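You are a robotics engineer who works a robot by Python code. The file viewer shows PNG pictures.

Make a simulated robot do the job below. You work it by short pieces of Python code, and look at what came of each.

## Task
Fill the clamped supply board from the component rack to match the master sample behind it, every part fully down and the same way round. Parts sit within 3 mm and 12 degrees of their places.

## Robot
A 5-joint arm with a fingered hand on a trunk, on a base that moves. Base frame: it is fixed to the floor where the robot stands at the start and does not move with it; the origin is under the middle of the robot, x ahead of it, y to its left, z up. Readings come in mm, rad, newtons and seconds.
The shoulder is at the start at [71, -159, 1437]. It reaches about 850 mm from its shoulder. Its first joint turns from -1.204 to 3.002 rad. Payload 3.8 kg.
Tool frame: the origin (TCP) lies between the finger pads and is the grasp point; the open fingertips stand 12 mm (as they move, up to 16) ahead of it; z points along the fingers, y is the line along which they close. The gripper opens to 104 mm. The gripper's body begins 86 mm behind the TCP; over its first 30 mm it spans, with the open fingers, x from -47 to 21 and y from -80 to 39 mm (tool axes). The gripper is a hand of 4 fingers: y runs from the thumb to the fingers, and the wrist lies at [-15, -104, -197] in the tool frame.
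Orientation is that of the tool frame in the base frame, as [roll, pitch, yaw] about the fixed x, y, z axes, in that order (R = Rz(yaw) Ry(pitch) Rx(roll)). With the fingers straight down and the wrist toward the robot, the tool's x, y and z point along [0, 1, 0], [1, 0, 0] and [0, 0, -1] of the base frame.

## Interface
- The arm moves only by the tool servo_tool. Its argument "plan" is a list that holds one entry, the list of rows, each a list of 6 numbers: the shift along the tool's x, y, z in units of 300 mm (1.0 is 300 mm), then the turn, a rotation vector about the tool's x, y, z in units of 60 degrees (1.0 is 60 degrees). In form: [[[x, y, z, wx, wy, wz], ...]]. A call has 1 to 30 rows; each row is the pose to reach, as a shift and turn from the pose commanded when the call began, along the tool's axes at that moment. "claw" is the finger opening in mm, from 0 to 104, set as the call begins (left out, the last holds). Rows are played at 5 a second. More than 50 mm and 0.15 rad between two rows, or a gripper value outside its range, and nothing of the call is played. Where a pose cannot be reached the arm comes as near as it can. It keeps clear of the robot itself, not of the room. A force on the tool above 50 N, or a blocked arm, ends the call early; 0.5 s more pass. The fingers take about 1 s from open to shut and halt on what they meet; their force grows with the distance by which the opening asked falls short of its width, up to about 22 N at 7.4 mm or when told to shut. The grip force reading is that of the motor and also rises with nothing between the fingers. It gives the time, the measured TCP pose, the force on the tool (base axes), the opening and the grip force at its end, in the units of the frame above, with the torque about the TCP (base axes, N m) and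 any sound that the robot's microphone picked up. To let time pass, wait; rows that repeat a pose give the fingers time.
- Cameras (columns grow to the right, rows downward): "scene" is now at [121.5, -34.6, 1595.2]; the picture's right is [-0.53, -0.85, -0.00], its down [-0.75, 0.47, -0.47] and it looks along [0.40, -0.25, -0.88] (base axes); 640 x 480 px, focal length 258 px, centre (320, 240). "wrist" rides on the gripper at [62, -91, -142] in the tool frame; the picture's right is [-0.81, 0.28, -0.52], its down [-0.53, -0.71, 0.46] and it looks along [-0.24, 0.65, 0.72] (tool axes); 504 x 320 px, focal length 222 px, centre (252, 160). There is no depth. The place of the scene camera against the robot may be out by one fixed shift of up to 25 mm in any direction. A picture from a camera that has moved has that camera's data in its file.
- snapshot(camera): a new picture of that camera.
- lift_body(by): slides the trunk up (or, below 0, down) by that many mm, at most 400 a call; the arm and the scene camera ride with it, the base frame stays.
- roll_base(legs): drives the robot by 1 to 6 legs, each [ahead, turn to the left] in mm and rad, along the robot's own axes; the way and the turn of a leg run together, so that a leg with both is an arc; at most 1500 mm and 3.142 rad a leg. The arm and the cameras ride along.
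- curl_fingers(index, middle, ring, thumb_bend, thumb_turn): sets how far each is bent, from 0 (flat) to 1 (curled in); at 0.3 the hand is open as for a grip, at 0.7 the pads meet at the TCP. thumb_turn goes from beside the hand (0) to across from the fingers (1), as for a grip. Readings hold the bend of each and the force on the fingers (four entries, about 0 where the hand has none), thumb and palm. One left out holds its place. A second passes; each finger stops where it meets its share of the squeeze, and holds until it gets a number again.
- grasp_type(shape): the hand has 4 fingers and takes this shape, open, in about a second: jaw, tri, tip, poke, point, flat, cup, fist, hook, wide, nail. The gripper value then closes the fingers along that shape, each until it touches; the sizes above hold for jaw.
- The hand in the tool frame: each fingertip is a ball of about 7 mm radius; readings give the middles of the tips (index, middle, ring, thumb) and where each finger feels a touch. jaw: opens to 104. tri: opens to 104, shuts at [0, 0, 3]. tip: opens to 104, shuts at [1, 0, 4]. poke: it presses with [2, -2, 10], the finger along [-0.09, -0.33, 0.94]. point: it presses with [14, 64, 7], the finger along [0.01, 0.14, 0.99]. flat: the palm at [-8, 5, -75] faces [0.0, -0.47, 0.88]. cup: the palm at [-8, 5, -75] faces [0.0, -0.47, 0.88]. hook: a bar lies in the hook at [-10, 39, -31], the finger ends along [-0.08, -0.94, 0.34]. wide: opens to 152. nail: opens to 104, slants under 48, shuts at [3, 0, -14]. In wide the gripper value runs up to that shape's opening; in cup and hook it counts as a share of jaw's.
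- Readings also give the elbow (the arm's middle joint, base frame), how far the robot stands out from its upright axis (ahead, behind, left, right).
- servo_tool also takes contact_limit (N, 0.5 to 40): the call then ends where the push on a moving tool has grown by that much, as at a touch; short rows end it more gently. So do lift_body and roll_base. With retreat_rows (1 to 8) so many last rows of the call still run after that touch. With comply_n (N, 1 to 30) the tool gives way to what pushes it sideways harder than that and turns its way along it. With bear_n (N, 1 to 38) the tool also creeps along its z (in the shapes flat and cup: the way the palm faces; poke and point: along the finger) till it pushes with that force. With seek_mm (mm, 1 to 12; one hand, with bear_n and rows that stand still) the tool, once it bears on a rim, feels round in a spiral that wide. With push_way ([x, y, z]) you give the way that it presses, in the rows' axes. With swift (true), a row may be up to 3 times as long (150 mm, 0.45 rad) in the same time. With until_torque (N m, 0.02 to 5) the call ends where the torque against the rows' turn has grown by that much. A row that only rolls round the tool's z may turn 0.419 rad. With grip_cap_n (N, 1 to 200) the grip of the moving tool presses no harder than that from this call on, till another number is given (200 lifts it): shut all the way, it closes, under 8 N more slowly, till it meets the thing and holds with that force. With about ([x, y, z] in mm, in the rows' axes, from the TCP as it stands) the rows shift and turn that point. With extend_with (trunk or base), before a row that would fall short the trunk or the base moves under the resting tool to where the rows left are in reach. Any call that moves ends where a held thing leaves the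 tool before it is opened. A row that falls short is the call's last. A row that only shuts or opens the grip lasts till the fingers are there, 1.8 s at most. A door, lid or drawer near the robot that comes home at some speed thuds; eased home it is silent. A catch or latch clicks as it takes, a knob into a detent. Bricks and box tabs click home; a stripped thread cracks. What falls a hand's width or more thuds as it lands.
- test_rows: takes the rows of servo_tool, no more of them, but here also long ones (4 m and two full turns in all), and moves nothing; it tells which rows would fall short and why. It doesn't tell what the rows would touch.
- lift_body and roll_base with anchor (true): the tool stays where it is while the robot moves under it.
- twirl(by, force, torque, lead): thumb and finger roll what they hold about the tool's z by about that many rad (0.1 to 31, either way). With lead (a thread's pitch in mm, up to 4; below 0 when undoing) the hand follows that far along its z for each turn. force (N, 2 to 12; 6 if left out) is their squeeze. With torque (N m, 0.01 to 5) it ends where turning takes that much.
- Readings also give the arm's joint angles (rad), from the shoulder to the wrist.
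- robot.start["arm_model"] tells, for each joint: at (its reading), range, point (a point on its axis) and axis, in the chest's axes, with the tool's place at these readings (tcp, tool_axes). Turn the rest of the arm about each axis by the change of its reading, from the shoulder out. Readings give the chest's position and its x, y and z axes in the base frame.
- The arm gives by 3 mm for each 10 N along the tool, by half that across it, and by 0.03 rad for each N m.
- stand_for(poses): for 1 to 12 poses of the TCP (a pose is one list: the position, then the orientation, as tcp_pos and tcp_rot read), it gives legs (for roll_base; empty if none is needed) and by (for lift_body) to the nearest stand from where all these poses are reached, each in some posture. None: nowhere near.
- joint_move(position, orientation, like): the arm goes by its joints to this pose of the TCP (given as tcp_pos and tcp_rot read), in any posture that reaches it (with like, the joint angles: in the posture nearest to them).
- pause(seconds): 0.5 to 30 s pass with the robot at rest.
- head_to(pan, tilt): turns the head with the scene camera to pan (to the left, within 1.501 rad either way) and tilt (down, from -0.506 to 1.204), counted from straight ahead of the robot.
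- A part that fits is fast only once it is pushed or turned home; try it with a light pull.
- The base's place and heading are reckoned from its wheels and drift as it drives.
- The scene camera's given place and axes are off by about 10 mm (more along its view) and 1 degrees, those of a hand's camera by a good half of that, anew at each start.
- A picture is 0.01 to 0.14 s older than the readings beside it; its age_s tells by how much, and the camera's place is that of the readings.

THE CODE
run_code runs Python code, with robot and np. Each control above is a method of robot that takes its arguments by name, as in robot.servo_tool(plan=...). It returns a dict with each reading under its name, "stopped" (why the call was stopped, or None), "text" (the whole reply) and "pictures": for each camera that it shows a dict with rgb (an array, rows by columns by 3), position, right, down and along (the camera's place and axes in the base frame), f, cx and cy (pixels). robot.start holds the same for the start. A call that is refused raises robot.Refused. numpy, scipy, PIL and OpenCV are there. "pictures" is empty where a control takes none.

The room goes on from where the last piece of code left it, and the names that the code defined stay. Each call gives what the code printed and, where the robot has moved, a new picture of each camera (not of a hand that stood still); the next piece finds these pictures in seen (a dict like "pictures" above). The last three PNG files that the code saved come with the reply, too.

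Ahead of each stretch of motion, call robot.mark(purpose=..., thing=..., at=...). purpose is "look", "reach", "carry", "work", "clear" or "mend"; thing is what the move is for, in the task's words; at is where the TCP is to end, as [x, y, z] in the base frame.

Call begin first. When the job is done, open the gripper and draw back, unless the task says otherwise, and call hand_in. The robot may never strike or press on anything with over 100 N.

Request:
begin()

```text
The code runs in /workdir/runs/start0.
time_s: 0.0
tcp_pos: [349.4, -560.9, 990.1]
tcp_rot: [-3.14, 0.002, 1.568]
contact_force: [0.2, 0.7, -0.3]
ft_torque: [0.01, -0.01, -0.03]
gripper_width: 103.4
grip_force: 0.0
shape: jaw
bend: [0.3, 0.3, 0.3, 0.3, 0.97]
finger forces: [0.1, 0.0, 0.1, 0.0, 0.0, 0.0]
fingertips: [[6.2, 58.1, 3.5], [-10.8, 59.5, 3.3], [-28.2, 58.9, 0.1], [0.2, -58.6, 1.9]]
joint angles: [-0.923, 1.545, 0.0, 1.401, 0.0, 0.168, 1.545]
elbow: [76.5, -499.6, 1408.5]
trunk travel left (down, up): [-889.0, 51.0]
robot x, y, heading: [-1.1, 12.3, -0.001]
stands out: [425.0, 272.0, 309.0, 626.0]
chest position: [1.9, 8.9, 1437.5]
chest axes: [[1.0, 0.0, 0.0], [0.0, 1.0, 0.0003], [0.0, -0.0003, 1.0]]
head pan, tilt: [-0.56, 1.079]
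at 0 s; pictures: scene, wrist
```

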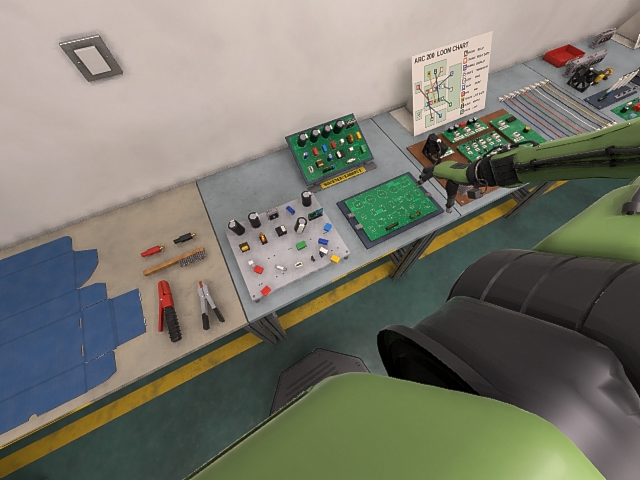

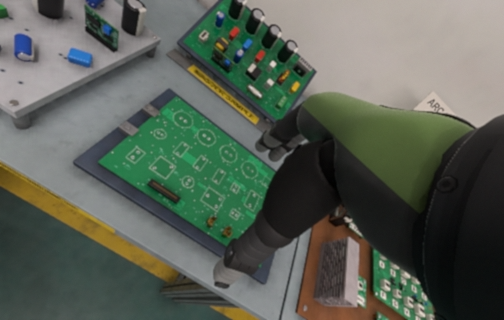

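```python
import numpy as np, cv2
from PIL import Image
print({k:v for k,v in robot.start.items() if k not in('pictures','text')})
P=robot.start['pictures']
for k,p in P.items(): print(k,{a:b for a,b in p.items() if a!='rgb'})
def crop(p,box,s,name):
    im=Image.fromarray(p['rgb']).crop(box); im=im.resize((int(im.width*s),int(im.height*s)),Image.LANCZOS); im.save(name)
crop(P['scene'],(210,100,470,320),5,'a.png')
crop(P['wrist'],(0,0,330,300),4,'b.png')
```

```text
{'stopped': None, 'time_s': 0.0, 'tcp_pos': [349.4, -560.9, 990.1], 'tcp_rot': [-3.14, 0.002, 1.568], 'contact_force': [0.2, 0.7, -0.3], 'ft_torque': [0.01, -0.01, -0.03], 'gripper_width': 103.4, 'grip_force': 0.0, 'shape': 'jaw', 'bend': [0.3, 0.3, 0.3, 0.3, 0.97], 'finger forces': [0.1, 0.0, 0.1, 0.0, 0.0, 0.0], 'fingertips': [[6.2, 58.1, 3.5], [-10.8, 59.5, 3.3], [-28.2, 58.9, 0.1], [0.2, -58.6, 1.9]], 'joint angles': [-0.923, 1.545, 0.0, 1.401, 0.0, 0.168, 1.545], 'elbow': [76.5, -499.6, 1408.5], 'trunk travel left (down, up)': [-889.0, 51.0], 'robot x, y, heading': [-1.1, 12.3, -0.001], 'stands out': [425.0, 272.0, 309.0, 626.0], 'chest position': [1.9, 8.9, 1437.5], 'chest axes': [[1.0, 0.0, 0.0], [0.0, 1.0, 0.0003], [0.0, -0.0003, 1.0]], 'head pan, tilt': [-0.56, 1.079], 'arm_model': {'at': [-0.92415, 1.54409, 0.0, 1.4022, 0.0, 0.16685, 1.54392], 'range': [[-1.15192, 2.96706], [-0.40143, 2.56563], [0.0, 0.0], [0.03491, 2.51327], [0.0, 0.0], [-2.00713, 2.00713], [-3.00197, 3.00197]], 'point': [[70.0, -100.0, 0.1], [70.0, -169.1, 0.1], [67.8, -270.9, -1.5], [80.6, -508.5, -28.9], [130.5, -553.0, -97.0], [244.3, -585.4, -249.2], [277.5, -585.5, -293.1]], 'axis': [[0.0, -1.0, 0.0003], [-0.6025, 0.0003, 0.7981], [0.0, 0.0, 0.0], [0.7978, -0.0265, 0.6023], [0.0, 0.0, 0.0], [0.7978, -0.0265, 0.6023], [0.6025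, -0.002, -0.7981]], 'slides': [False, False, False, False, False, False, False], 'tcp': [349.0, -570.9, -446.3], 'tool_axes': [[0.0009, 1.0, -0.0019], [1.0, -0.0009, 0.0009], [0.0009, -0.0019, -1.0]]}}
scene {'position': array([ 121.5,  -34.6, 1595.2]), 'right': array([-5.318e-01, -8.469e-01, -3.000e-04]), 'down': array([-0.7467,  0.469 , -0.4717]), 'along': array([ 0.3996, -0.2506, -0.8818]), 'f': 257.7, 'cx': 320.0, 'cy': 240.0, 'age_s': 0.029}
wrist {'position': array([ 259.8, -498.7, 1132.2]), 'right': array([ 0.2739, -0.811 ,  0.517 ]), 'down': array([-0.715 , -0.5313, -0.4545]), 'along': array([ 0.6433, -0.2451, -0.7253]), 'f': 222.4, 'cx': 252.0, 'cy': 160.0, 'age_s': 0.02}
at 0 s; pictures: a.png, b.png
```

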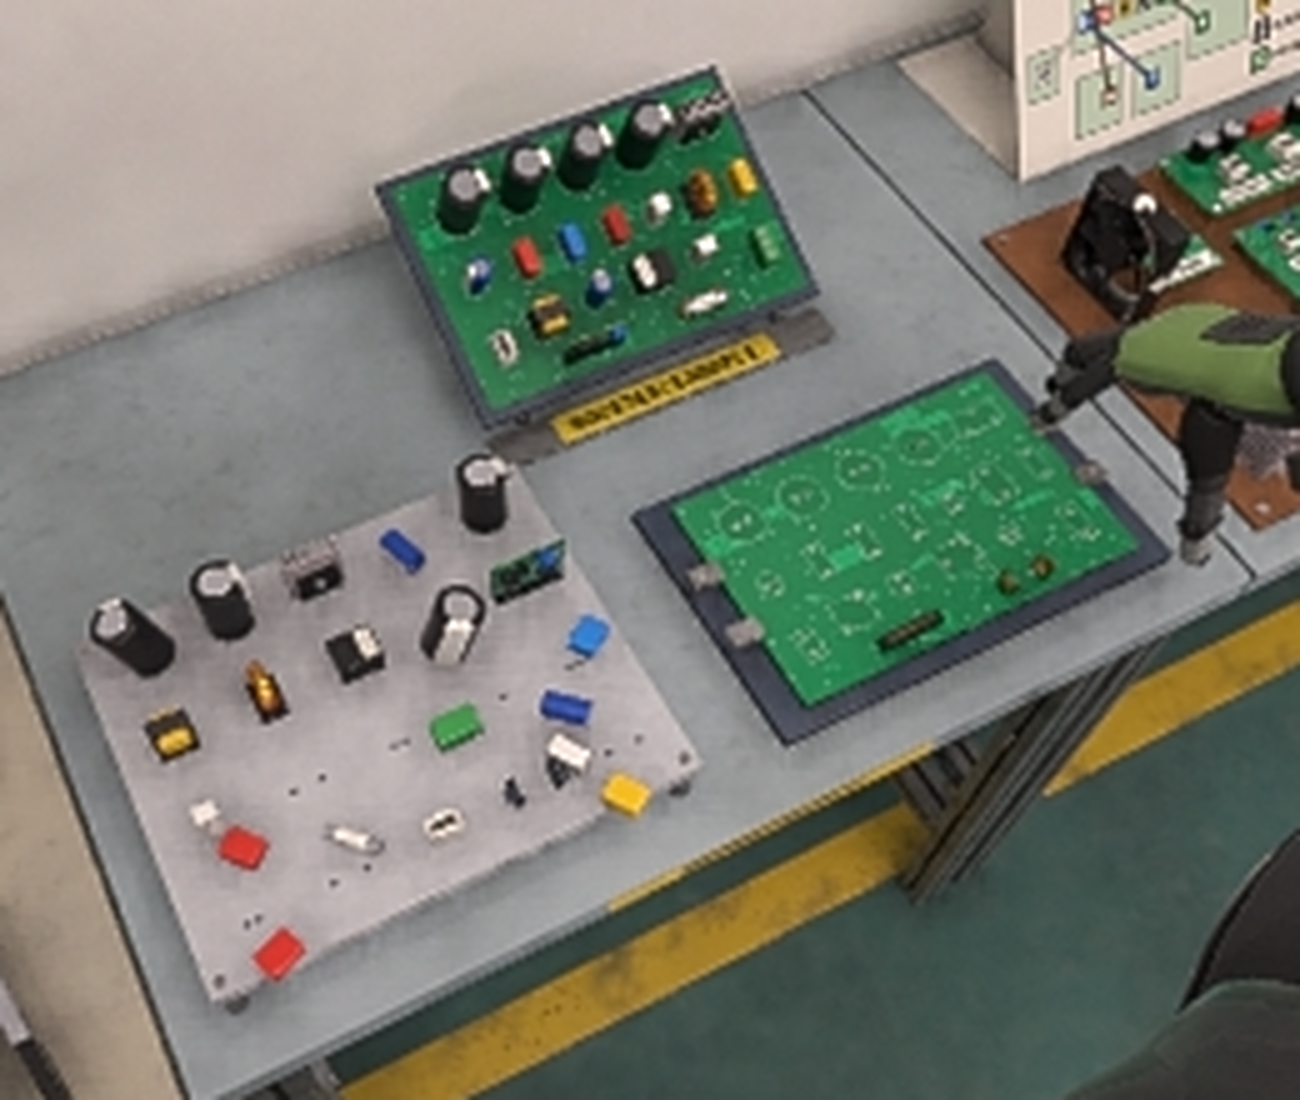

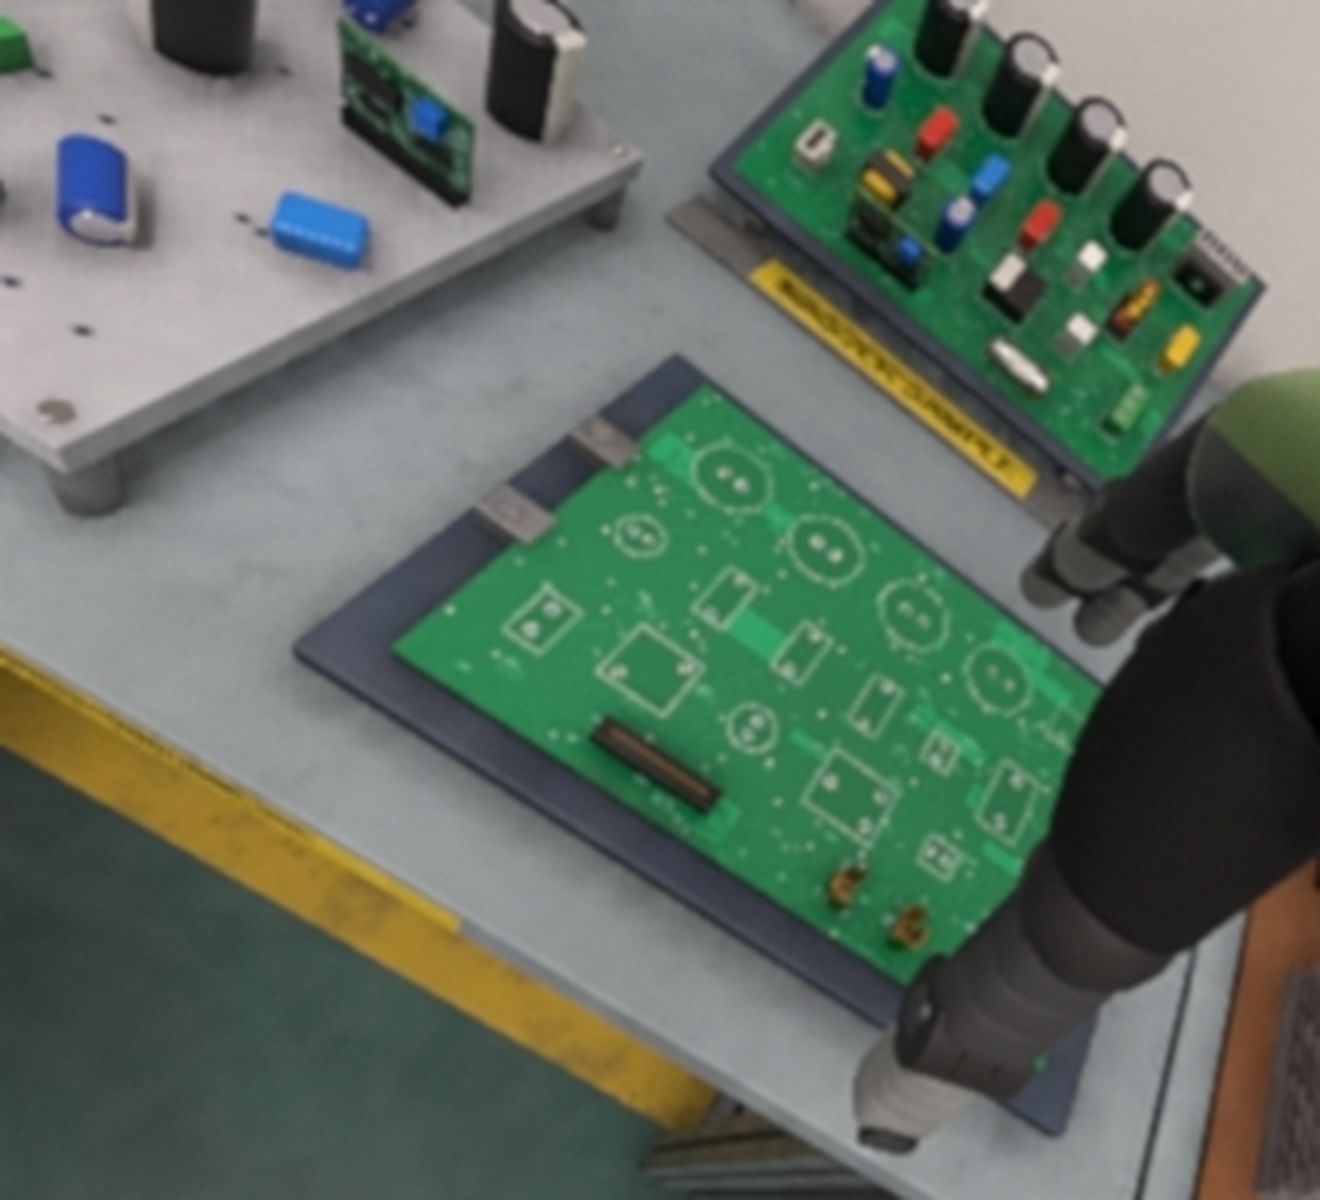

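```python
import time
from scipy.spatial.transform import Rotation as Rot
np.set_printoptions(precision=1,suppress=True,linewidth=160)
def ray(p,u,v):
    d=p['along']+p['right']*(u-p['cx'])/p['f']+p['down']*(v-p['cy'])/p['f']; return np.array(p['position'],float),d/np.linalg.norm(d)
def tri(obs):
    A=np.zeros((3,3));b=np.zeros(3);R=[]
    for p,u,v in obs:
        o,d=ray(p,u,v);M=np.eye(3)-np.outer(d,d);A+=M;b+=M@o;R.append((o,M))
    x=np.linalg.solve(A,b);return x,[np.linalg.norm(M@(x-o)) for o,M in R]
def onz(p,u,v,z):
    o,d=ray(p,u,v);return o+d*(z-o[2])/d[2]
def proj(p,X):
    d=np.asarray(X,float)-p['position'];z=d@p['along']
    return np.stack([p['cx']+p['f']*(d@p['right'])/z,p['cy']+p['f']*(d@p['down'])/z],-1)
S=lambda x,y:(P['scene'],210+x/5,100+y/5)
W=lambda x,y:(P['wrist'],x/4,y/4)
for n,o in dict(pcbNL=[S(808,705),W(393,650)],pcbFL=[S(672,509),W(703,385)],fixNL=[S(787,742),W(295,652)],fixFL=[S(632,514),W(677,353)],fixNR=[S(1171,552),W(1060,1133)],rackNR=[S(703,765),W(66,455)],rackscrew=[S(684,758),W(56,411)],mBL=[S(484,425),W(712,172)],mTR=[S(716,66),W(1265,285)],cap1=[S(741,522),W(732,480)],cap4=[S(920,445),W(997,680)]).items():
    print(n,*tri(o))
```

```text
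pcbNL [ 385.1 -407.3  811.2] [np.float64(5.848275941281083), np.float64(5.848275941281094)]
pcbFL [ 566.9 -421.7  814.1] [np.float64(2.82301713969569), np.float64(2.823017139695777)]
fixNL [ 374.1 -383.1  798.4] [np.float64(5.964842953225425), np.float64(5.964842953225371)]
fixFL [ 587.1 -400.   801. ] [np.float64(3.2996300886806376), np.float64(3.2996300886810026)]
fixNR [ 327.7 -660.9  869.1] [np.float64(5.040139799822445), np.float64(5.0401397998223745)]
rackNR [ 381.5 -313.2  829. ] [np.float64(6.898673355619531), np.float64(6.8986733556193185)]
rackscrew [ 390.3 -304.   833.3] [np.float64(6.37514726447251), np.float64(6.375147264472465)]
mBL [ 717.  -347.2  805.3] [np.float64(2.5077469701293116), np.float64(2.50774697012921)]
mTR [ 867.6 -662.8  897.6] [np.float64(4.346400876292003), np.float64(4.3464008762917805)]
cap1 [ 529.1 -457.7  814.1] [np.float64(2.0588746936059357), np.float64(2.0588746936057927)]
cap4 [ 503.6 -602.6  831.1] [np.float64(0.4042904702123169), np.float64(0.4042904702121795)]
at 0 s; pictures: none, as the robot has not moved
```

```python
AM=robot.start['arm_model']
Q0=np.array(AM['at']);RNG=np.array(AM['range']);PT=np.array(AM['point']);AX=np.array(AM['axis'])
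TCP0=np.array(AM['tcp']);R0=np.array(AM['tool_axes']).T
JI=[0,1,3,5,6]
def rv(a,t): 
    a=a/np.linalg.norm(a);K=np.array([[0,-a[2],a[1]],[a[2],0,-a[0]],[-a[1],a[0],0]]);return np.eye(3)+np.sin(t)*K+(1-np.cos(t))*K@K
def fk(q,full=False):
    R=np.eye(3);t=np.zeros(3);pts=[];axs=[]
    for j in JI:
        pts.append(R@PT[j]+t);axs.append(R@AX[j])
        Rj=rv(AX[j],q[j]-Q0[j]);tj=PT[j]-Rj@PT[j]
        t=R@tj+t;R=R@Rj
    if full: return R@TCP0+t,R@R0,np.array(pts),np.array(axs)
    return R@TCP0+t,R@R0
np.set_printoptions(precision=3,suppress=True,linewidth=160)
p,R,pts,axs=fk(np.zeros(7),True);print(p,R,pts,axs,sep='\n')
p,R,pts,axs=fk(Q0,True)
print('in tool frame');print((pts-p)@R);print(axs@R)
print(robot.start['text'] if 'text' in robot.start else '')
print([m for m in dir(robot) if not m.startswith('_')])
```

```text
[  34.736 -154.414 -843.251]
[[ 0.     0.799 -0.602]
 [ 1.    -0.    -0.   ]
 [-0.    -0.602 -0.799]]
[[  70.    -100.       0.1  ]
 [  70.017 -169.1      0.108]
 [  99.648 -169.196 -339.403]
 [  69.948 -169.236 -622.883]
 [  69.961 -169.302 -677.924]]
[[ 0. -1.  0.]
 [-1.  0.  0.]
 [-0. -1.  0.]
 [-0. -1.  0.]
 [ 0. -0. -1.]]
in tool frame
[[ 469.801 -279.022 -447.546]
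 [ 400.701 -278.96  -447.415]
 [  61.365 -268.08  -417.76 ]
 [ -14.969 -104.51  -197.167]
 [ -14.955  -71.349 -153.237]]
[[-1.     0.001  0.002]
 [-0.002 -0.602 -0.799]
 [-0.027  0.798 -0.602]
 [-0.027  0.798 -0.602]
 [ 0.     0.602  0.799]]
time_s: 0.0
tcp_pos: [349.4, -560.9, 990.1]
tcp_rot: [-3.14, 0.002, 1.568]
contact_force: [0.2, 0.7, -0.3]
ft_torque: [0.01, -0.01, -0.03]
gripper_width: 103.4
grip_force: 0.0
shape: jaw
bend: [0.3, 0.3, 0.3, 0.3, 0.97]
finger forces: [0.1, 0.0, 0.1, 0.0, 0.0, 0.0]
fingertips: [[6.2, 58.1, 3.5], [-10.8, 59.5, 3.3], [-28.2, 58.9, 0.1], [0.2, -58.6, 1.9]]
joint angles: [-0.923, 1.545, 0.0, 1.401, 0.0, 0.168, 1.545]
elbow: [76.5, -499.6, 1408.5]
trunk travel left (down, up): [-889.0, 51.0]
robot x, y, heading: [-1.1, 12.3, -0.001]
stands out: [425.0, 272.0, 309.0, 626.0]
chest position: [1.9, 8.9, 1437.5]
chest axes: [[1.0, 0.0, 0.0], [0.0, 1.0, 0.0003], [0.0, -0.0003, 1.0]]
head pan, tilt: [-0.56, 1.079]
['Refused', 'start']
at 0 s; pictures: none, as the robot has not moved
```

```python
for row in ([0,0,0,0,0,0.5],[0,0,0,0,0,-0.5],[0.5,0,0,0,0,0],[1,0.3,0.2,0,0,0],[0,0,0,0.5,0,0],[0,0,0,0,0.5,0]):
    r=robot.test_rows(plan=[[row]]);print(row,r['text'] if 'text' in r else r)
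print({k:v for k,v in r.items() if k!='text'})
```

```text
[0, 0, 0, 0, 0, 0.5] would fall short: row 1 (row 1: the arm can't take that pose from this posture; short by 2.0 mm and 0.454 rad; no clear posture reaches the last pose from here; it does with the tool turned by [0.244, 0.07, 0.0] rad about the base axes; with extend_with the robot looks for a place from which the rows are in reach)
fingertips at the last pose, as now bent (base frame): [[403.0, -585.0, 987.0], [395.0, -600.0, 986.0], [387.0, -615.0, 990.0], [299.0, -531.0, 988.0]]
[0, 0, 0, 0, 0, -0.5] would fall short: row 1 (row 1: the arm can't take that pose from this posture; short by 2.0 mm and 0.454 rad; no clear posture reaches the last pose from here; it does with the tool turned by [-0.227, -0.122, 0.0] rad about the base axes; with extend_with the robot looks for a place from which the rows are in reach)
fingertips at the last pose, as now bent (base frame): [[397.0, -527.0, 987.0], [406.0, -541.0, 986.0], [415.0, -556.0, 990.0], [299.0, -590.0, 988.0]]
[0.5, 0, 0, 0, 0, 0] would fall short: row 1 (row 1: the arm can't take that pose from this posture; short by 146.0 mm and 0.0 rad; another posture of the arm reaches the last pose; with extend_with the robot looks for a place from which the rows are in reach)
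fingertips at the last pose, as now bent (base frame): [[408.0, -405.0, 987.0], [409.0, -422.0, 986.0], [409.0, -439.0, 990.0], [291.0, -411.0, 988.0]]
[1, 0.3, 0.2, 0, 0, 0] would fall short: row 1 (row 1: the arm can't take that pose from this posture; short by 296.0 mm and 0.0 rad; no clear posture reaches the last pose from here; it does with the tool turned by [-0.192, -0.192, 0.0] rad about the base axes; with extend_with the robot looks for a place from which the rows are in reach)
fingertips at the last pose, as now bent (base frame): [[498.0, -255.0, 927.0], [499.0, -272.0, 926.0], [499.0, -289.0, 930.0], [381.0, -261.0, 928.0]]
[0, 0, 0, 0.5, 0, 0] would fall short: row 1 (row 1: joint 1 at its end (1 is at the shoulder); short by 1.0 mm and 0.297 rad; no clear posture reaches the last pose from here; it does with the tool turned by [0.0, -0.524, 0.0] rad about the base axes; with extend_with the robot looks for a place from which the rows are in reach)
fingertips at the last pose, as now bent (base frame): [[399.0, -555.0, 959.0], [399.0, -572.0, 957.0], [401.0, -589.0, 961.0], [298.0, -561.0, 1018.0]]
[0, 0, 0, 0, 0.5, 0] would fall short: row 1 (row 1: the arm can't take that pose from this posture; short by 1.0 mm and 0.506 rad; no clear posture reaches the last pose from here; it does with the tool turned by [-0.524, 0.0, 0.0] rad about the base axes; with extend_with the robot looks for a place from which the rows are in reach)
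fingertips at the last pose, as now bent (base frame): [[408.0, -554.0, 991.0], [409.0, -569.0, 981.0], [409.0, -585.0, 976.0], [291.0, -560.0, 989.0]]
{'stopped': None, 'would fall short': "row 1 (row 1: the arm can't take that pose from this posture; short by 1.0 mm and 0.506 rad; no clear posture reaches the last pose from here; it does with the tool turned by [-0.524, 0.0, 0.0] rad about the base axes; with extend_with the robot looks for a place from which the rows are in reach)", 'fingertips at the last pose, as now bent (base frame)': [[408.0, -554.0, 991.0], [409.0, -569.0, 981.0], [409.0, -585.0, 976.0], [291.0, -560.0, 989.0]], 'pictures': {}}
at 0 s; pictures: scene, wrist
```

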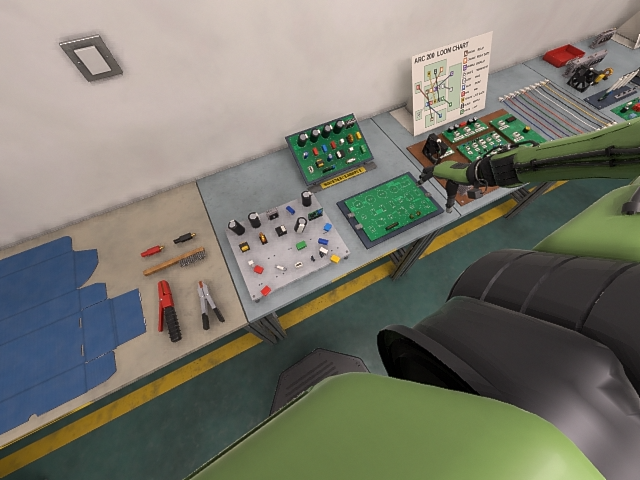

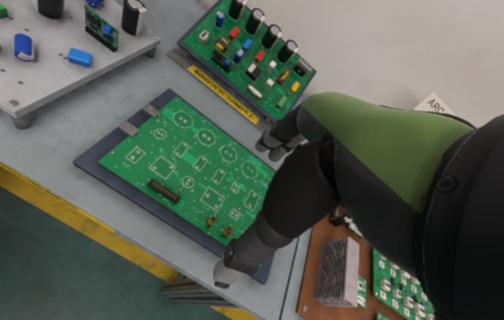

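```python
np.set_printoptions(precision=1,suppress=True,linewidth=200)
for n,xy,z in [('rackNL',(215,1000),830),('rackNR',(703,765),830),('rackFL',(76,648),830),('rackFR',(505,462),830),('pcbNL',(808,705),812),('pcbFL',(672,509),812),('pcbFR',(985,371),812),('pcbNR',(1138,548),812),('edge1',(195,1095),795),('edge2',(1250,578),795),('label',(665,390),805)]:
    print(n,onz(*S(*xy),z))
SH=np.array([70,-169.2,0.]);LU=np.array([29.65,-339.5]);LF=np.array([-29.7,-283.5])
WT=np.array([-14.96,-104.5,-197.2]);AT=np.array([0,0.6018,0.7986])
lu,lf=np.linalg.norm(LU),np.linalg.norm(LF)
def Ry(t):c,s=np.cos(t),np.sin(t);return np.array([[c,0,s],[0,1,0],[-s,0,c]])
def Rx(t):c,s=np.cos(t),np.sin(t);return np.array([[1,0,0],[0,c,-s],[0,s,c]])
def Rz(t):c,s=np.cos(t),np.sin(t);return np.array([[c,-s,0],[s,c,0],[0,0,1]])
RZ0=fk(np.zeros(7))[1]
def wrap(a):return (a+np.pi)%(2*np.pi)-np.pi
def ik(p,R):
    """chest frame; returns list of (q7,err) err= out-of-plane angle of roll axis"""
    w=p+R@WT-SH;d=np.linalg.norm(w)
    c=(d*d-lu*lu-lf*lf)/(2*lu*lf)
    if abs(c)>1:return []
    a0=np.arctan2(LF[0],-LF[1])-np.arctan2(LU[0],-LU[1])
    q3=np.arccos(c)-a0
    v=np.array([LU[0],0,LU[1]])+Ry(-q3)@np.array([LF[0],0,LF[1]])
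    s=w[1]/v[2] if abs(v[2])>1e-6 else 9
    if abs(s)>1:return []
    out=[]
    for q1 in (np.arcsin(s),wrap(np.pi-np.arcsin(s))):
        u=Rx(-q1)@v
        q0=wrap(np.arctan2(w[0],-w[2])-np.arctan2(u[0],-u[2]))
        if q0<-1.3:q0+=2*np.pi
        Rf=Ry(-q0)@Rx(-q1)@Ry(-q3)
        a=Rf.T@R@AT
        err=np.arcsin(a[1]);q5=np.arctan2(a[0],-a[2])
        M=(Rf@Ry(-q5)).T@R@RZ0.T
        q6=-np.arctan2(M[1,0]-M[0,1],M[0,0]+M[1,1])
        q=np.array([q0,q1,0,q3,0,q5,q6])
        out.append((q,err))
    return out
def inlim(q,m=0.0):return all(RNG[j,0]+m<=q[j]<=RNG[j,1]-m for j in JI)
np.set_printoptions(precision=3)
for q in (Q0,np.array([0.3,0.4,0,1.2,0,-0.5,1.0])):print(q,ik(*fk(q)))
def Rdown(psi): # tool y heading psi
    return Rz(psi)@np.array([[0,1,0],[1,0,0],[0,0,-1.]])
for hz in (1437,1300,1200,1100,1000):
  for pos in ([500,-60,850],[500,-200,850],[480,-330,850],[480,-450,830],[480,-650,830]):
    ps=np.radians(np.arange(-180,181,1.));sol=[]
    prev={}
    for psi in ps:
        cur={}
        for b,(q,e) in enumerate(ik(np.array(pos)-[0,10,hz],Rdown(psi))):
            cur[b]=e
            if b in prev and prev[b]*e<=0 and inlim(q): sol.append((int(np.degrees(psi)),b,np.round(q[JI],2).tolist()))
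        prev=cur
    print(hz,pos,sol)
```

```text
rackNL [402.4  26.2 830. ]
rackNR [ 374.  -311.3  830. ]
rackFL [676.2   2.7 830. ]
rackFR [ 657.  -330.8  830. ]
pcbNL [ 378.7 -405.4  812. ]
pcbFL [ 565.2 -420.8  812. ]
pcbFR [ 543.9 -709.6  812. ]
pcbNR [ 353.7 -690.9  812. ]
edge1 [368.8  64.  795. ]
edge2 [ 294.9 -756.2  795. ]
label [ 668.4 -486.1  805. ]
[-0.924  1.544  0.     1.402  0.     0.167  1.544] []
[ 0.3  0.4  0.   1.2  0.  -0.5  1. ] [(array([ 0.3  ,  0.4  ,  0.   ,  1.201,  0.   , -0.501,  1.   ]), np.float64(-0.000250565850972571)), (array([ 4.601,  2.741,  0.   ,  1.201,  0.   , -0.802, -2.567]), np.float64(-0.06526542533961675))]
1437 [500, -60, 850] [(13, 0, [0.07, -0.15, 1.4, -0.84, -0.26])]
1437 [500, -200, 850] [(-8, 0, [0.04, 0.1, 1.44, -0.85, 0.17])]
1437 [480, -330, 850] [(-27, 0, [0.02, 0.33, 1.4, -0.85, 0.57])]
1437 [480, -450, 830] [(-45, 0, [0.15, 0.46, 1.04, -0.74, 0.82])]
1437 [480, -650, 830] []
1300 [500, -60, 850] [(17, 0, [0.09, -0.19, 1.86, -1.33, -0.34])]
1300 [500, -200, 850] [(-10, 0, [0.06, 0.14, 1.9, -1.33, 0.21])]
1300 [480, -330, 850] [(-37, 0, [0.03, 0.43, 1.86, -1.38, 0.75])]
1300 [480, -450, 830] [(-63, 0, [0.12, 0.58, 1.55, -1.38, 1.11])]
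1300 [480, -650, 830] [(-85, 0, [0.59, 0.72, 0.62, -1.03, 1.13])]
1200 [500, -60, 850] [(20, 0, [0.23, -0.22, 2.07, -1.69, -0.36])]
1200 [500, -200, 850] [(-12, 0, [0.2, 0.16, 2.12, -1.69, 0.23])]
1200 [480, -330, 850] [(-46, 0, [0.18, 0.47, 2.06, -1.78, 0.83]), (-4, 1, [-0.97, 2.32, 2.02, -0.51, 2.38])]
1200 [480, -450, 830] [(-77, 0, [0.26, 0.63, 1.72, -1.8, 1.23]), (-7, 1, [-0.97, 2.05, 1.71, -0.22, 2.15])]
1200 [480, -650, 830] [(-98, 0, [0.62, 0.79, 0.89, -1.45, 1.25])]
1100 [500, -60, 850] []
1100 [500, -200, 850] []
1100 [480, -330, 850] [(62, 1, [-0.73, 2.23, 1.67, 0.64, 1.39])]
1100 [480, -450, 830] [(54, 1, [-0.84, 2.09, 1.31, 0.86, 1.34])]
1100 [480, -650, 830] [(-101, 0, [0.74, 0.86, 1.04, -1.71, 1.19]), (-5, 1, [-0.96, 1.97, 0.9, 0.61, 2.04])]
1000 [500, -60, 850] []
1000 [500, -200, 850] []
1000 [480, -330, 850] [(86, 1, [-0.63, 2.37, 1.47, 1.14, 1.2])]
1000 [480, -450, 830] [(83, 1, [-0.83, 2.26, 1.03, 1.42, 1.06]), (117, 1, [-1.09, 2.42, 0.73, 1.8, 0.53])]
1000 [480, -650, 830] [(-94, 0, [0.89, 0.92, 1.14, -1.84, 0.96]), (11, 1, [-0.89, 2.03, 0.63, 1.06, 1.88])]
at 0 s; pictures: none, as the robot has not moved
```

```python
from scipy.optimize import least_squares
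import pickle
def pose(r): return np.array(r['tcp_pos'],float),Rot.from_euler('xyz',r['tcp_rot']).as_matrix()
def camR(p): 
    M=np.stack([p['right'],p['down'],p['along']],1);u,s,vt=np.linalg.svd(M);return u@vt
p0,Rt0=pose(robot.start)
CP=Rt0.T@(P['wrist']['position']-p0);CR=Rt0.T@camR(P['wrist']);print(CP,CR.T)
def chest(r): 
    M=np.array(r['chest axes'],float).T;u,s,vt=np.linalg.svd(M);return np.array(r['chest position'],float),u@vt
def q7(x):
    q=np.zeros(7);q[JI]=x;return q
def lookq(T,Cwant,cp,cR,x0,px=(185,150),dist=230):
    T=np.array(T,float)
    def f(x):
        p,R=fk(q7(x));p=cp+cR@p;R=cR@R
        c=p+R@CP;d=(R@CR).T@(T-c)
        uv=np.array([252,160])+222.4*d[:2]/max(d[2],30)
        dd=np.linalg.norm(d)
        v=(c-T)/dd
        return np.r_[(uv-px)*0.5,(dd-dist)*1.0,(v-np.array(Cwant)/np.linalg.norm(Cwant))*100,(x-x0)*3]
    s=least_squares(f,x0,bounds=(RNG[JI,0]+.08,RNG[JI,1]-.08));q=q7(s.x);p,R=fk(q);p=cp+cR@p;R=cR@R
    return q,p,R
def show(q,p,R,T=None):
    tips=np.array([[6,30,10],[0,-30,10],[-30,30,0],[-47,-68,-60],[24,65,-40]])@R.T+p
    print('q',q[JI].round(2),'tcp',p.round(0),'z',R[:,2].round(2),'y',R[:,1].round(2),'cam',(p+R@CP).round(0),'minz',tips[:,2].min().round(0))
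cp,cR=chest(robot.start)
for hz in (1437,1280):
  c=cp.copy();c[2]=hz;print(hz)
  for T,Cw,d in [([785,-490,860],[-.7,.1,.7],230),([460,-630,812],[-.3,.2,1],240),([470,-480,812],[-.3,.2,1],240),([450,-240,830],[-.3,0,1],240),([590,-240,830],[-.3,0,1],240),([600,-80,830],[-.3,0,1],240),([460,-60,830],[-.3,0,1],240)]:
    show(*lookq(T,Cw,c,cR,np.array([0.3,0.4,1.3,-0.8,0.5]),dist=d))
```

```text
[  61.665  -90.    -142.08 ] [[-0.811  0.275 -0.516]
 [-0.532 -0.713  0.457]
 [-0.242  0.645  0.725]]
1437
q [ 0.79  0.35  0.19 -0.45  1.98] tcp [ 654. -428.  888.] z [ 0.71  0.23 -0.67] y [-0.18 -0.86 -0.48] cam [ 612. -412. 1061.] minz 856.0
q [ 0.08  0.57  0.96 -0.82  2.92] tcp [ 435. -565.  847.] z [ 0.75 -0.27 -0.6 ] y [-0.64 -0.53 -0.56] cam [ 397. -528. 1018.] minz 813.0
q [-0.06  0.41  1.42 -1.13  2.92] tcp [ 441. -408.  854.] z [ 0.75 -0.11 -0.65] y [-0.61 -0.48 -0.63] cam [ 403. -403. 1029.] minz 822.0
q [-0.21  0.04  1.87 -1.42  2.68] tcp [ 406. -178.  891.] z [ 0.71  0.25 -0.66] y [-0.55 -0.39 -0.74] cam [ 381. -233. 1060.] minz 863.0
q [ 0.19  0.05  1.43 -1.38  2.53] tcp [ 538. -183.  889.] z [ 0.67  0.31 -0.67] y [-0.49 -0.49 -0.72] cam [ 521. -233. 1060.] minz 861.0
q [ 0.41  0.01  1.17 -1.26  0.21] tcp [ 560. -143.  893.] z [-0.3   0.12 -0.95] y [ 0.93 -0.17 -0.32] cam [ 531.  -84. 1060.] minz 874.0
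q [-0.   -0.03  1.72 -1.39  0.12] tcp [ 426. -125.  893.] z [-0.31  0.1  -0.95] y [ 0.95 -0.08 -0.32] cam [ 391.  -70. 1060.] minz 874.0
1280
q [ 0.76  0.33  0.69 -0.72  2.92] tcp [ 749. -426.  885.] z [ 0.97 -0.14 -0.2 ] y [-0.24 -0.35 -0.9 ] cam [ 630. -431. 1018.] minz 843.0
q [-0.09  0.78  1.57 -1.33  2.92] tcp [ 433. -570.  841.] z [ 0.7  -0.36 -0.61] y [-0.65 -0.66 -0.36] cam [ 409. -500. 1004.] minz 809.0
q [-0.06  0.53  1.91 -1.66  2.92] tcp [ 442. -409.  848.] z [ 0.72 -0.21 -0.66] y [-0.64 -0.54 -0.54] cam [ 412. -381. 1022.] minz 816.0
q [ 0.2   0.03  2.1  -1.93 -2.14] tcp [ 487. -210.  919.] z [ 0.59 -0.53 -0.61] y [-0.18  0.65 -0.74] cam [ 371. -228. 1054.] minz 889.0
q [ 0.59  0.01  1.47 -1.78 -2.27] tcp [ 622. -203.  914.] z [ 0.6  -0.47 -0.65] y [-0.32  0.61 -0.73] cam [ 521. -231. 1060.] minz 885.0
q [ 0.5   0.01  1.59 -1.77  0.17] tcp [ 562. -144.  894.] z [-0.3   0.1  -0.95] y [ 0.94 -0.14 -0.31] cam [ 531.  -84. 1060.] minz 875.0
q [-0.04  0.07  1.95  1.38 -0.2 ] tcp [ 370. -155. 1228.] z [ 0.47 -0.06  0.88] y [-0.86  0.19  0.47] cam [ 393. -104. 1057.] minz 1144.0
at 0 s; pictures: none, as the robot has not moved
```

```python
HP=np.array([[6,35,12],[0,-35,12],[-30,35,0],[-47,-68,-60],[24,65,-40]])
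def lookq(T,Cwant,cp,cR,x0,px=(185,150),dist=230,zmin=900,wd=1.0):
    T=np.array(T,float)
    def f(x):
        p,R=fk(q7(x));p=cp+cR@p;R=cR@R
        c=p+R@CP;d=(R@CR).T@(T-c)
        uv=np.array([252,160])+222.4*d[:2]/max(d[2],30)
        dd=np.linalg.norm(d);v=(c-T)/dd
        mz=(HP@R.T+p)[:,2].min()
        return np.r_[(uv-px)*0.4,(dd-dist)*wd,(v-np.array(Cwant)/np.linalg.norm(Cwant))*100,(x-x0)*[3,3,3,3,25],max(0,zmin-mz)*5]
    s=least_squares(f,x0,bounds=(RNG[JI,0]+.08+np.array([0,0,.25,0,0]),RNG[JI,1]-.08));q=q7(s.x);p,R=fk(q);p=cp+cR@p;R=cR@R
    c=p+R@CP;d=(R@CR).T@(T-c);print('  uv',(np.array([252,160])+222.4*d[:2]/d[2]).round(0),'d',np.linalg.norm(d).round(0),end=' ')
    return q,p,R
for hz in (1437,1300):
  c=cp.copy();c[2]=hz;print(hz)
  for T,Cw,d,zm in [([785,-490,860],[-.7,.1,.7],260,890),([460,-630,812],[-.3,.2,1],230,850),([470,-480,812],[-.3,.2,1],230,850),([450,-240,830],[-.3,0,1],240,895),([590,-240,830],[-.3,0,1],240,895),([600,-80,830],[-.3,0,1],240,895),([460,-60,830],[-.3,0,1],240,895)]:
    show(*lookq(T,Cw,c,cR,np.array([0.3,0.4,1.3,-0.8,0.3]),dist=d,zmin=zm))
```

```text
1437
  uv [152. 135.] d 289.0 q [ 0.71  0.46  0.36 -0.4   0.89] tcp [ 634. -500.  914.] z [ 0.29  0.07 -0.96] y [ 0.55 -0.83  0.1 ] cam [ 593. -401. 1057.] minz 901.0
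  uv [146. 122.] d 228.0 q [ 0.58  0.71  0.36 -0.74  0.05] tcp [ 404. -676.  912.] z [-0.49 -0.32 -0.81] y [ 0.77 -0.59 -0.23] cam [ 429. -532. 1016.] minz 894.0
  uv [151. 134.] d 229.0 q [ 0.1   0.62  1.28 -1.08  0.2 ] tcp [ 429. -530.  908.] z [-0.34 -0.42 -0.84] y [ 0.91 -0.38 -0.18] cam [ 412. -385. 1012.] minz 891.0
  uv [159. 143.] d 241.0 q [-0.06  0.33  1.8  -1.41  0.25] tcp [ 410. -307.  916.] z [-0.29 -0.17 -0.94] y [ 0.93 -0.28 -0.24] cam [ 381. -200. 1057.] minz 898.0
  uv [159. 147.] d 244.0 q [ 0.39  0.25  1.24 -1.28  0.15] tcp [ 551. -309.  916.] z [-0.29 -0.1  -0.95] y [ 0.93 -0.27 -0.25] cam [ 523. -211. 1063.] minz 898.0
  uv [171. 171.] d 249.0 q [ 0.43 -0.    1.2  -1.17 -0.07] tcp [ 590. -147.  913.] z [-0.18 -0.04 -0.98] y [ 0.98  0.06 -0.18] cam [ 523.  -85. 1067.] minz 897.0
  uv [171. 174.] d 250.0 q [-0.   -0.04  1.77 -1.3  -0.1 ] tcp [ 452. -127.  912.] z [-0.17 -0.02 -0.99] y [ 0.98  0.08 -0.17] cam [ 382.  -70. 1068.] minz 897.0
1300
  uv [149. 134.] d 258.0 q [ 0.81  0.53  0.74 -0.79  0.21] tcp [ 681. -537.  937.] z [ 0.1  -0.28 -0.96] y [ 0.86 -0.46  0.22] cam [ 621. -404. 1040.] minz 920.0
  uv [165. 104.] d 229.0 q [ 0.89  0.8   0.36 -1.22 -0.37] tcp [ 413. -684.  912.] z [-0.68 -0.22 -0.7 ] y [ 0.7  -0.49 -0.52] cam [ 460. -557. 1029.] minz 887.0
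  uv [157. 114.] d 229.0 q [ 0.26  0.69  1.57 -1.61 -0.21] tcp [ 447. -527.  922.] z [-0.47 -0.59 -0.66] y [ 0.88 -0.27 -0.38] cam [ 431. -372. 1010.] minz 900.0
  uv [261. 161.] d 239.0 q [0.09 0.45 1.78 1.6  0.44] tcp [ 366. -174. 1232.] z [0.28 0.63 0.73] y [-0.89 -0.13  0.45] cam [ 383. -205. 1057.] minz 1183.0
  uv [159. 143.] d 243.0 q [ 0.47  0.29  1.59 -1.75  0.16] tcp [ 547. -307.  917.] z [-0.32 -0.11 -0.94] y [ 0.91 -0.33 -0.27] cam [ 527. -204. 1062.] minz 898.0
  uv [170. 171.] d 250.0 q [ 0.5  -0.    1.57 -1.61 -0.07] tcp [ 589. -147.  913.] z [-0.18 -0.04 -0.98] y [ 0.98  0.06 -0.18] cam [ 523.  -85. 1067.] minz 897.0
  uv [260. 161.] d 241.0 q [0.06 0.1  1.79 1.56 0.22] tcp [ 375. -146. 1231.] z [0.36 0.22 0.91] y [-0.91 -0.13  0.39] cam [ 392. -107. 1057.] minz 1157.0
at 0 s; pictures: none, as the robot has not moved
```

```python
LOG=[];VIEWS={};cur=dict(robot.start)
def upd(r,tag=''):
    global cur
    for k,v in r.items():
        if k not in('pictures',): cur[k]=v
    LOG.append((tag,{k:v for k,v in r.items() if k!='pictures'}))
    return r
def brief(r=None):
    r=r or cur
    print('t',r.get('time_s'),'stop',r.get('stopped'),'tcp',r['tcp_pos'],r['tcp_rot'],'F',r['contact_force'],'w',r['gripper_width'],'g',r['grip_force'],'q',[r['joint angles'][j] for j in JI],'chz',r['chest position'][2],'base',r['robot x, y, heading'])
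def snap(name,cam='wrist'):
    r=robot.snapshot(camera=cam);p=dict(r['pictures'][cam])
    p['rd']={k:v for k,v in cur.items() if k not in('pictures','text','arm_model')}
    VIEWS[name]=p;return p
def eul(R):return Rot.from_matrix(R).as_euler('xyz').tolist()
def mark(purpose,thing,at):robot.mark(purpose=purpose,thing=thing,at=[float(round(a,1)) for a in at])
VIEWS['s0']=dict(P['scene']);VIEWS['w0']=dict(P['wrist']);VIEWS['w0']['rd']={k:v for k,v in robot.start.items() if k not in('pictures','text','arm_model')}
q,p,R=lookq([460,-590,812],[-.3,.3,1],cp,cR,np.array([0.3,0.4,1.3,-0.8,0.5]),dist=225,zmin=860);show(q,p,R)
mark('look','supply board',p)
r=upd(robot.grasp_type(shape='tip'));print(r['text'])
r=upd(robot.joint_move(position=p.tolist(),orientation=eul(R),like=q.tolist()));print(r['text'])
v=snap('b1');print({k:x for k,x in v.items() if k not in('rgb','rd')})
crop(v,(0,0,400,320),3.5,'a.png')
```

```text
uv [146. 147.] d 223.0 q [ 0.12  0.72  0.99 -0.83  0.51] tcp [ 404. -628.  899.] z [-0.28 -0.36 -0.89] y [ 0.79 -0.61 -0.01] cam [ 406. -479.  998.] minz 887.0
time_s: 0.9
tcp_pos: [349.4, -560.9, 990.1]
tcp_rot: [3.141, 0.002, 1.568]
contact_force: [-1.2, -0.2, -0.1]
ft_torque: [-0.01, -0.04, 0.05]
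gripper_width: 103.3
grip_force: 0.1
shape: tip
bend: [0.31, 0.9, 0.92, 0.3, 0.97]
finger forces: [0.0, 0.0, 0.1, 0.0, 0.0, 0.0]
fingertips: [[1.2, 57.8, 2.7], [-9.1, -3.8, -41.8], [-25.2, -7.5, -49.6], [0.2, -58.6, 1.9]]
joint angles: [-0.923, 1.545, 0.0, 1.401, 0.0, 0.168, 1.545]
elbow: [76.5, -499.6, 1408.5]
trunk travel left (down, up): [-889.0, 51.0]
robot x, y, heading: [-1.1, 12.3, -0.001]
stands out: [416.0, 272.0, 309.0, 626.0]
chest position: [1.9, 8.9, 1437.5]
chest axes: [[1.0, 0.0, 0.0], [0.0, 1.0, 0.0003], [0.0, -0.0003, 1.0]]
head pan, tilt: [-0.56, 1.079]
time_s: 3.7
tcp_pos: [404.6, -628.0, 899.1]
tcp_rot: [-3.133, 0.476, 0.92]
contact_force: [-0.2, -0.2, 0.1]
ft_torque: [-0.01, 0.0, 0.02]
gripper_width: 103.8
grip_force: 0.1
shape: tip
bend: [0.3, 0.93, 0.95, 0.3, 0.97]
finger forces: [0.1, 0.1, 0.1, 0.0, 0.0, 0.1]
fingertips: [[0.2, 57.8, 2.1], [-9.2, -4.0, -46.4], [-25.1, -6.9, -55.1], [0.2, -59.7, 2.4]]
joint angles: [0.133, 0.723, 0.0, 0.984, 0.0, -0.829, 0.499]
elbow: [131.9, -385.6, 1189.3]
trunk travel left (down, up): [-889.0, 51.0]
robot x, y, heading: [-1.1, 12.3, -0.001]
stands out: [468.0, 272.0, 309.0, 687.0]
chest position: [1.7, 8.8, 1437.2]
chest axes: [[1.0, 0.0, 0.0002], [0.0, 1.0, 0.0004], [-0.0002, -0.0004, 1.0]]
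head pan, tilt: [-0.56, 1.079]
{'position': array([ 406.8, -477.3,  997.1]), 'right': array([-0.07 , -0.554,  0.83 ]), 'down': array([-0.982, -0.107, -0.154]), 'along': array([ 0.174, -0.826, -0.537]), 'f': 222.4, 'cx': 252.0, 'cy': 160.0, 'age_s': 0.035}
at 4 s; pictures: scene, wrist, a.png
```

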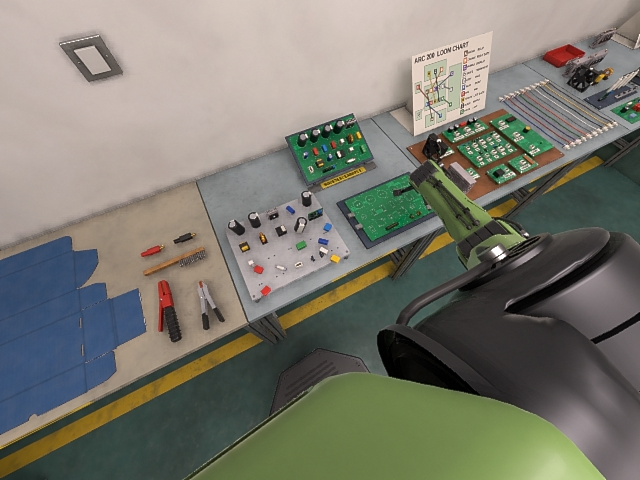

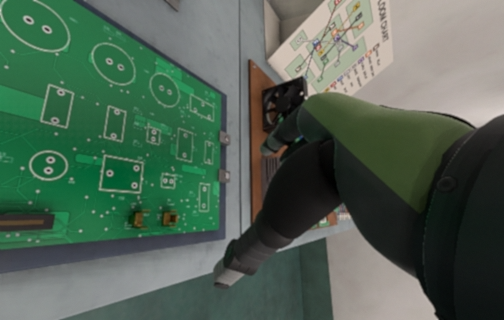

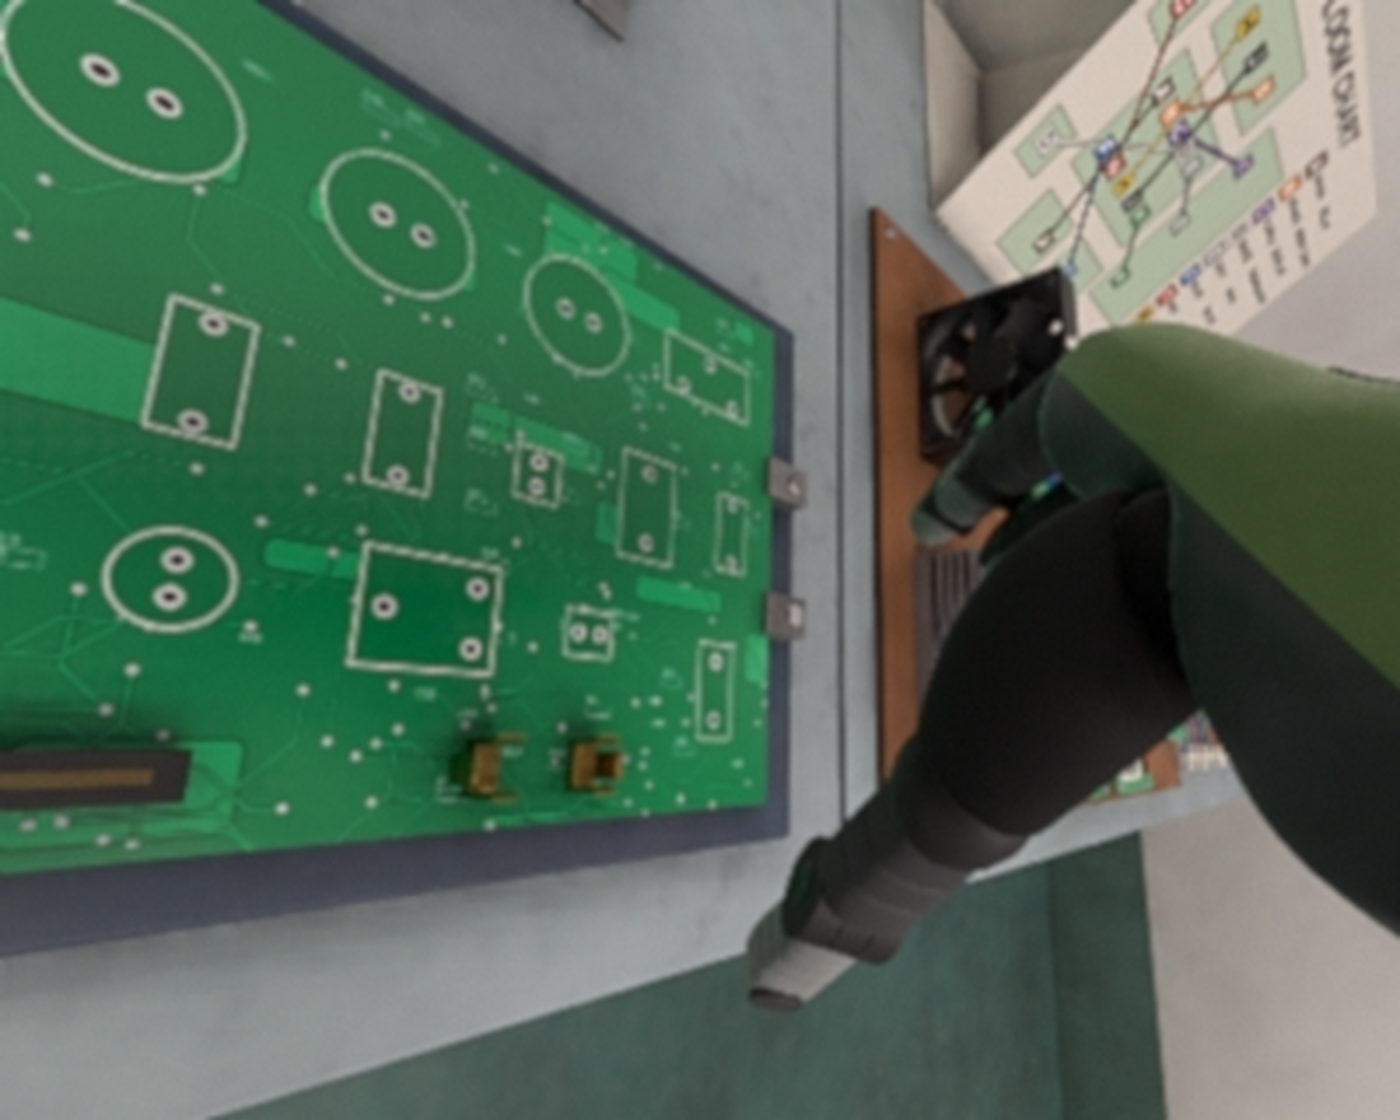

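```python
CMD=[p.copy(),R.copy()]
def rows_from(poses,ref=None):
    p0,R0_=ref or CMD
    return [np.r_[R0_.T@(p-p0)/300,Rot.from_matrix(R0_.T@R).as_rotvec()/np.radians(60)].tolist() for p,R in poses]
def servo(poses,tag='',**kw):
    r=robot.servo_tool(plan=[rows_from(poses)],**kw);upd(r,tag)
    pm,Rm=pose(r);pe,Re=poses[-1]
    if r['stopped'] is None and not any(k in kw for k in('bear_n','comply_n')): CMD[:]=[pe.copy(),Re.copy()]
    else: CMD[:]=[pm,Rm]
    r['err']=(np.round(pm-pe,1),np.round(Rot.from_matrix(Rm@Re.T).as_rotvec(),3))
    return r
def wfk(q,ch=None):
    c,Rc=ch or chest(cur);p,R=fk(q);return c+Rc@p,Rc@R
def qnow():return np.array(cur['joint angles'],float)
def resample(dense,vmax=38,wmax=0.125,ease=True):
    s=[0]
    for (a,A),(b,B) in zip(dense[:-1],dense[1:]):
        s.append(s[-1]+max(np.linalg.norm(b-a)/vmax,Rot.from_matrix(A.T@B).magnitude()/wmax,1e-9))
    s=np.array(s);L=s[-1]
    n=int(np.ceil(L))+(2 if ease and L>1 else (1 if ease else 0));n=max(n,1)
    v=np.ones(n)
    if ease and n>=3: v[0]=0.5;v[-1]=0.3;v[-2]=0.7 if n>3 else 1
    t=np.cumsum(v)/v.sum()*L
    out=[]
    for x in t:
        i=min(np.searchsorted(s,x-1e-9),len(s)-1);i=max(i,1);u=(x-s[i-1])/(s[i]-s[i-1])
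        (a,A),(b,B)=dense[i-1],dense[i]
        out.append((a+(b-a)*u,A@Rot.from_rotvec(Rot.from_matrix(A.T@B).as_rotvec()*u).as_matrix()))
    return out
def qpath(qs,n=40):
    qs=[qnow()]+list(qs);d=[]
    for a,b in zip(qs[:-1],qs[1:]):
        d+=[wfk(a+(b-a)*u) for u in np.linspace(0,1,n)]
    return d
def goq(qs,tag='',**kw):
    d=qpath(qs);ps=resample(d);print('rows',len(ps),'minz',min((HP@R.T+p)[:,2].min() for p,R in d).round(0))
    r=servo(ps,tag,**kw);brief();print(r['err']);return r
print('fk err',wfk(qnow())[0]-pose(cur)[0],Rot.from_matrix(wfk(qnow())[1]@pose(cur)[1].T).as_rotvec())
q,p,R=lookq([785,-490,860],[-.7,.1,.7],cp,cR,np.array([0.3,0.4,1.3,-0.8,0.3]),dist=260,zmin=900,px=(170,150));show(q,p,R)
mark('look','master sample',p)
r=goq([q],'master')
v=snap('m1');crop(v,(0,0,330,300),4.5,'a.png')
```

```text
fk err [ 1.158 -1.115  1.067] [-0.001 -0.001  0.001]
  uv [143. 135.] d 289.0 q [ 0.71  0.47  0.36 -0.42  0.92] tcp [ 630. -504.  914.] z [ 0.28  0.08 -0.96] y [ 0.52 -0.85  0.08] cam [ 593. -407. 1060.] minz 902.0
rows 10 minz 873.0
t 6.3 stop None tcp [631.6, -503.6, 914.1] [3.056, -0.287, 0.569] F [0.2, -0.3, 0.5] w 103.8 g 0.0 q [0.733, 0.468, 0.326, -0.407, 0.915] chz 1437.2 base [-1.1, 12.3, -0.001]
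(array([ 1.3,  0.9, -0.1]), array([0.002, 0.001, 0.001]))
at 6 s; pictures: scene, wrist, a.png
```

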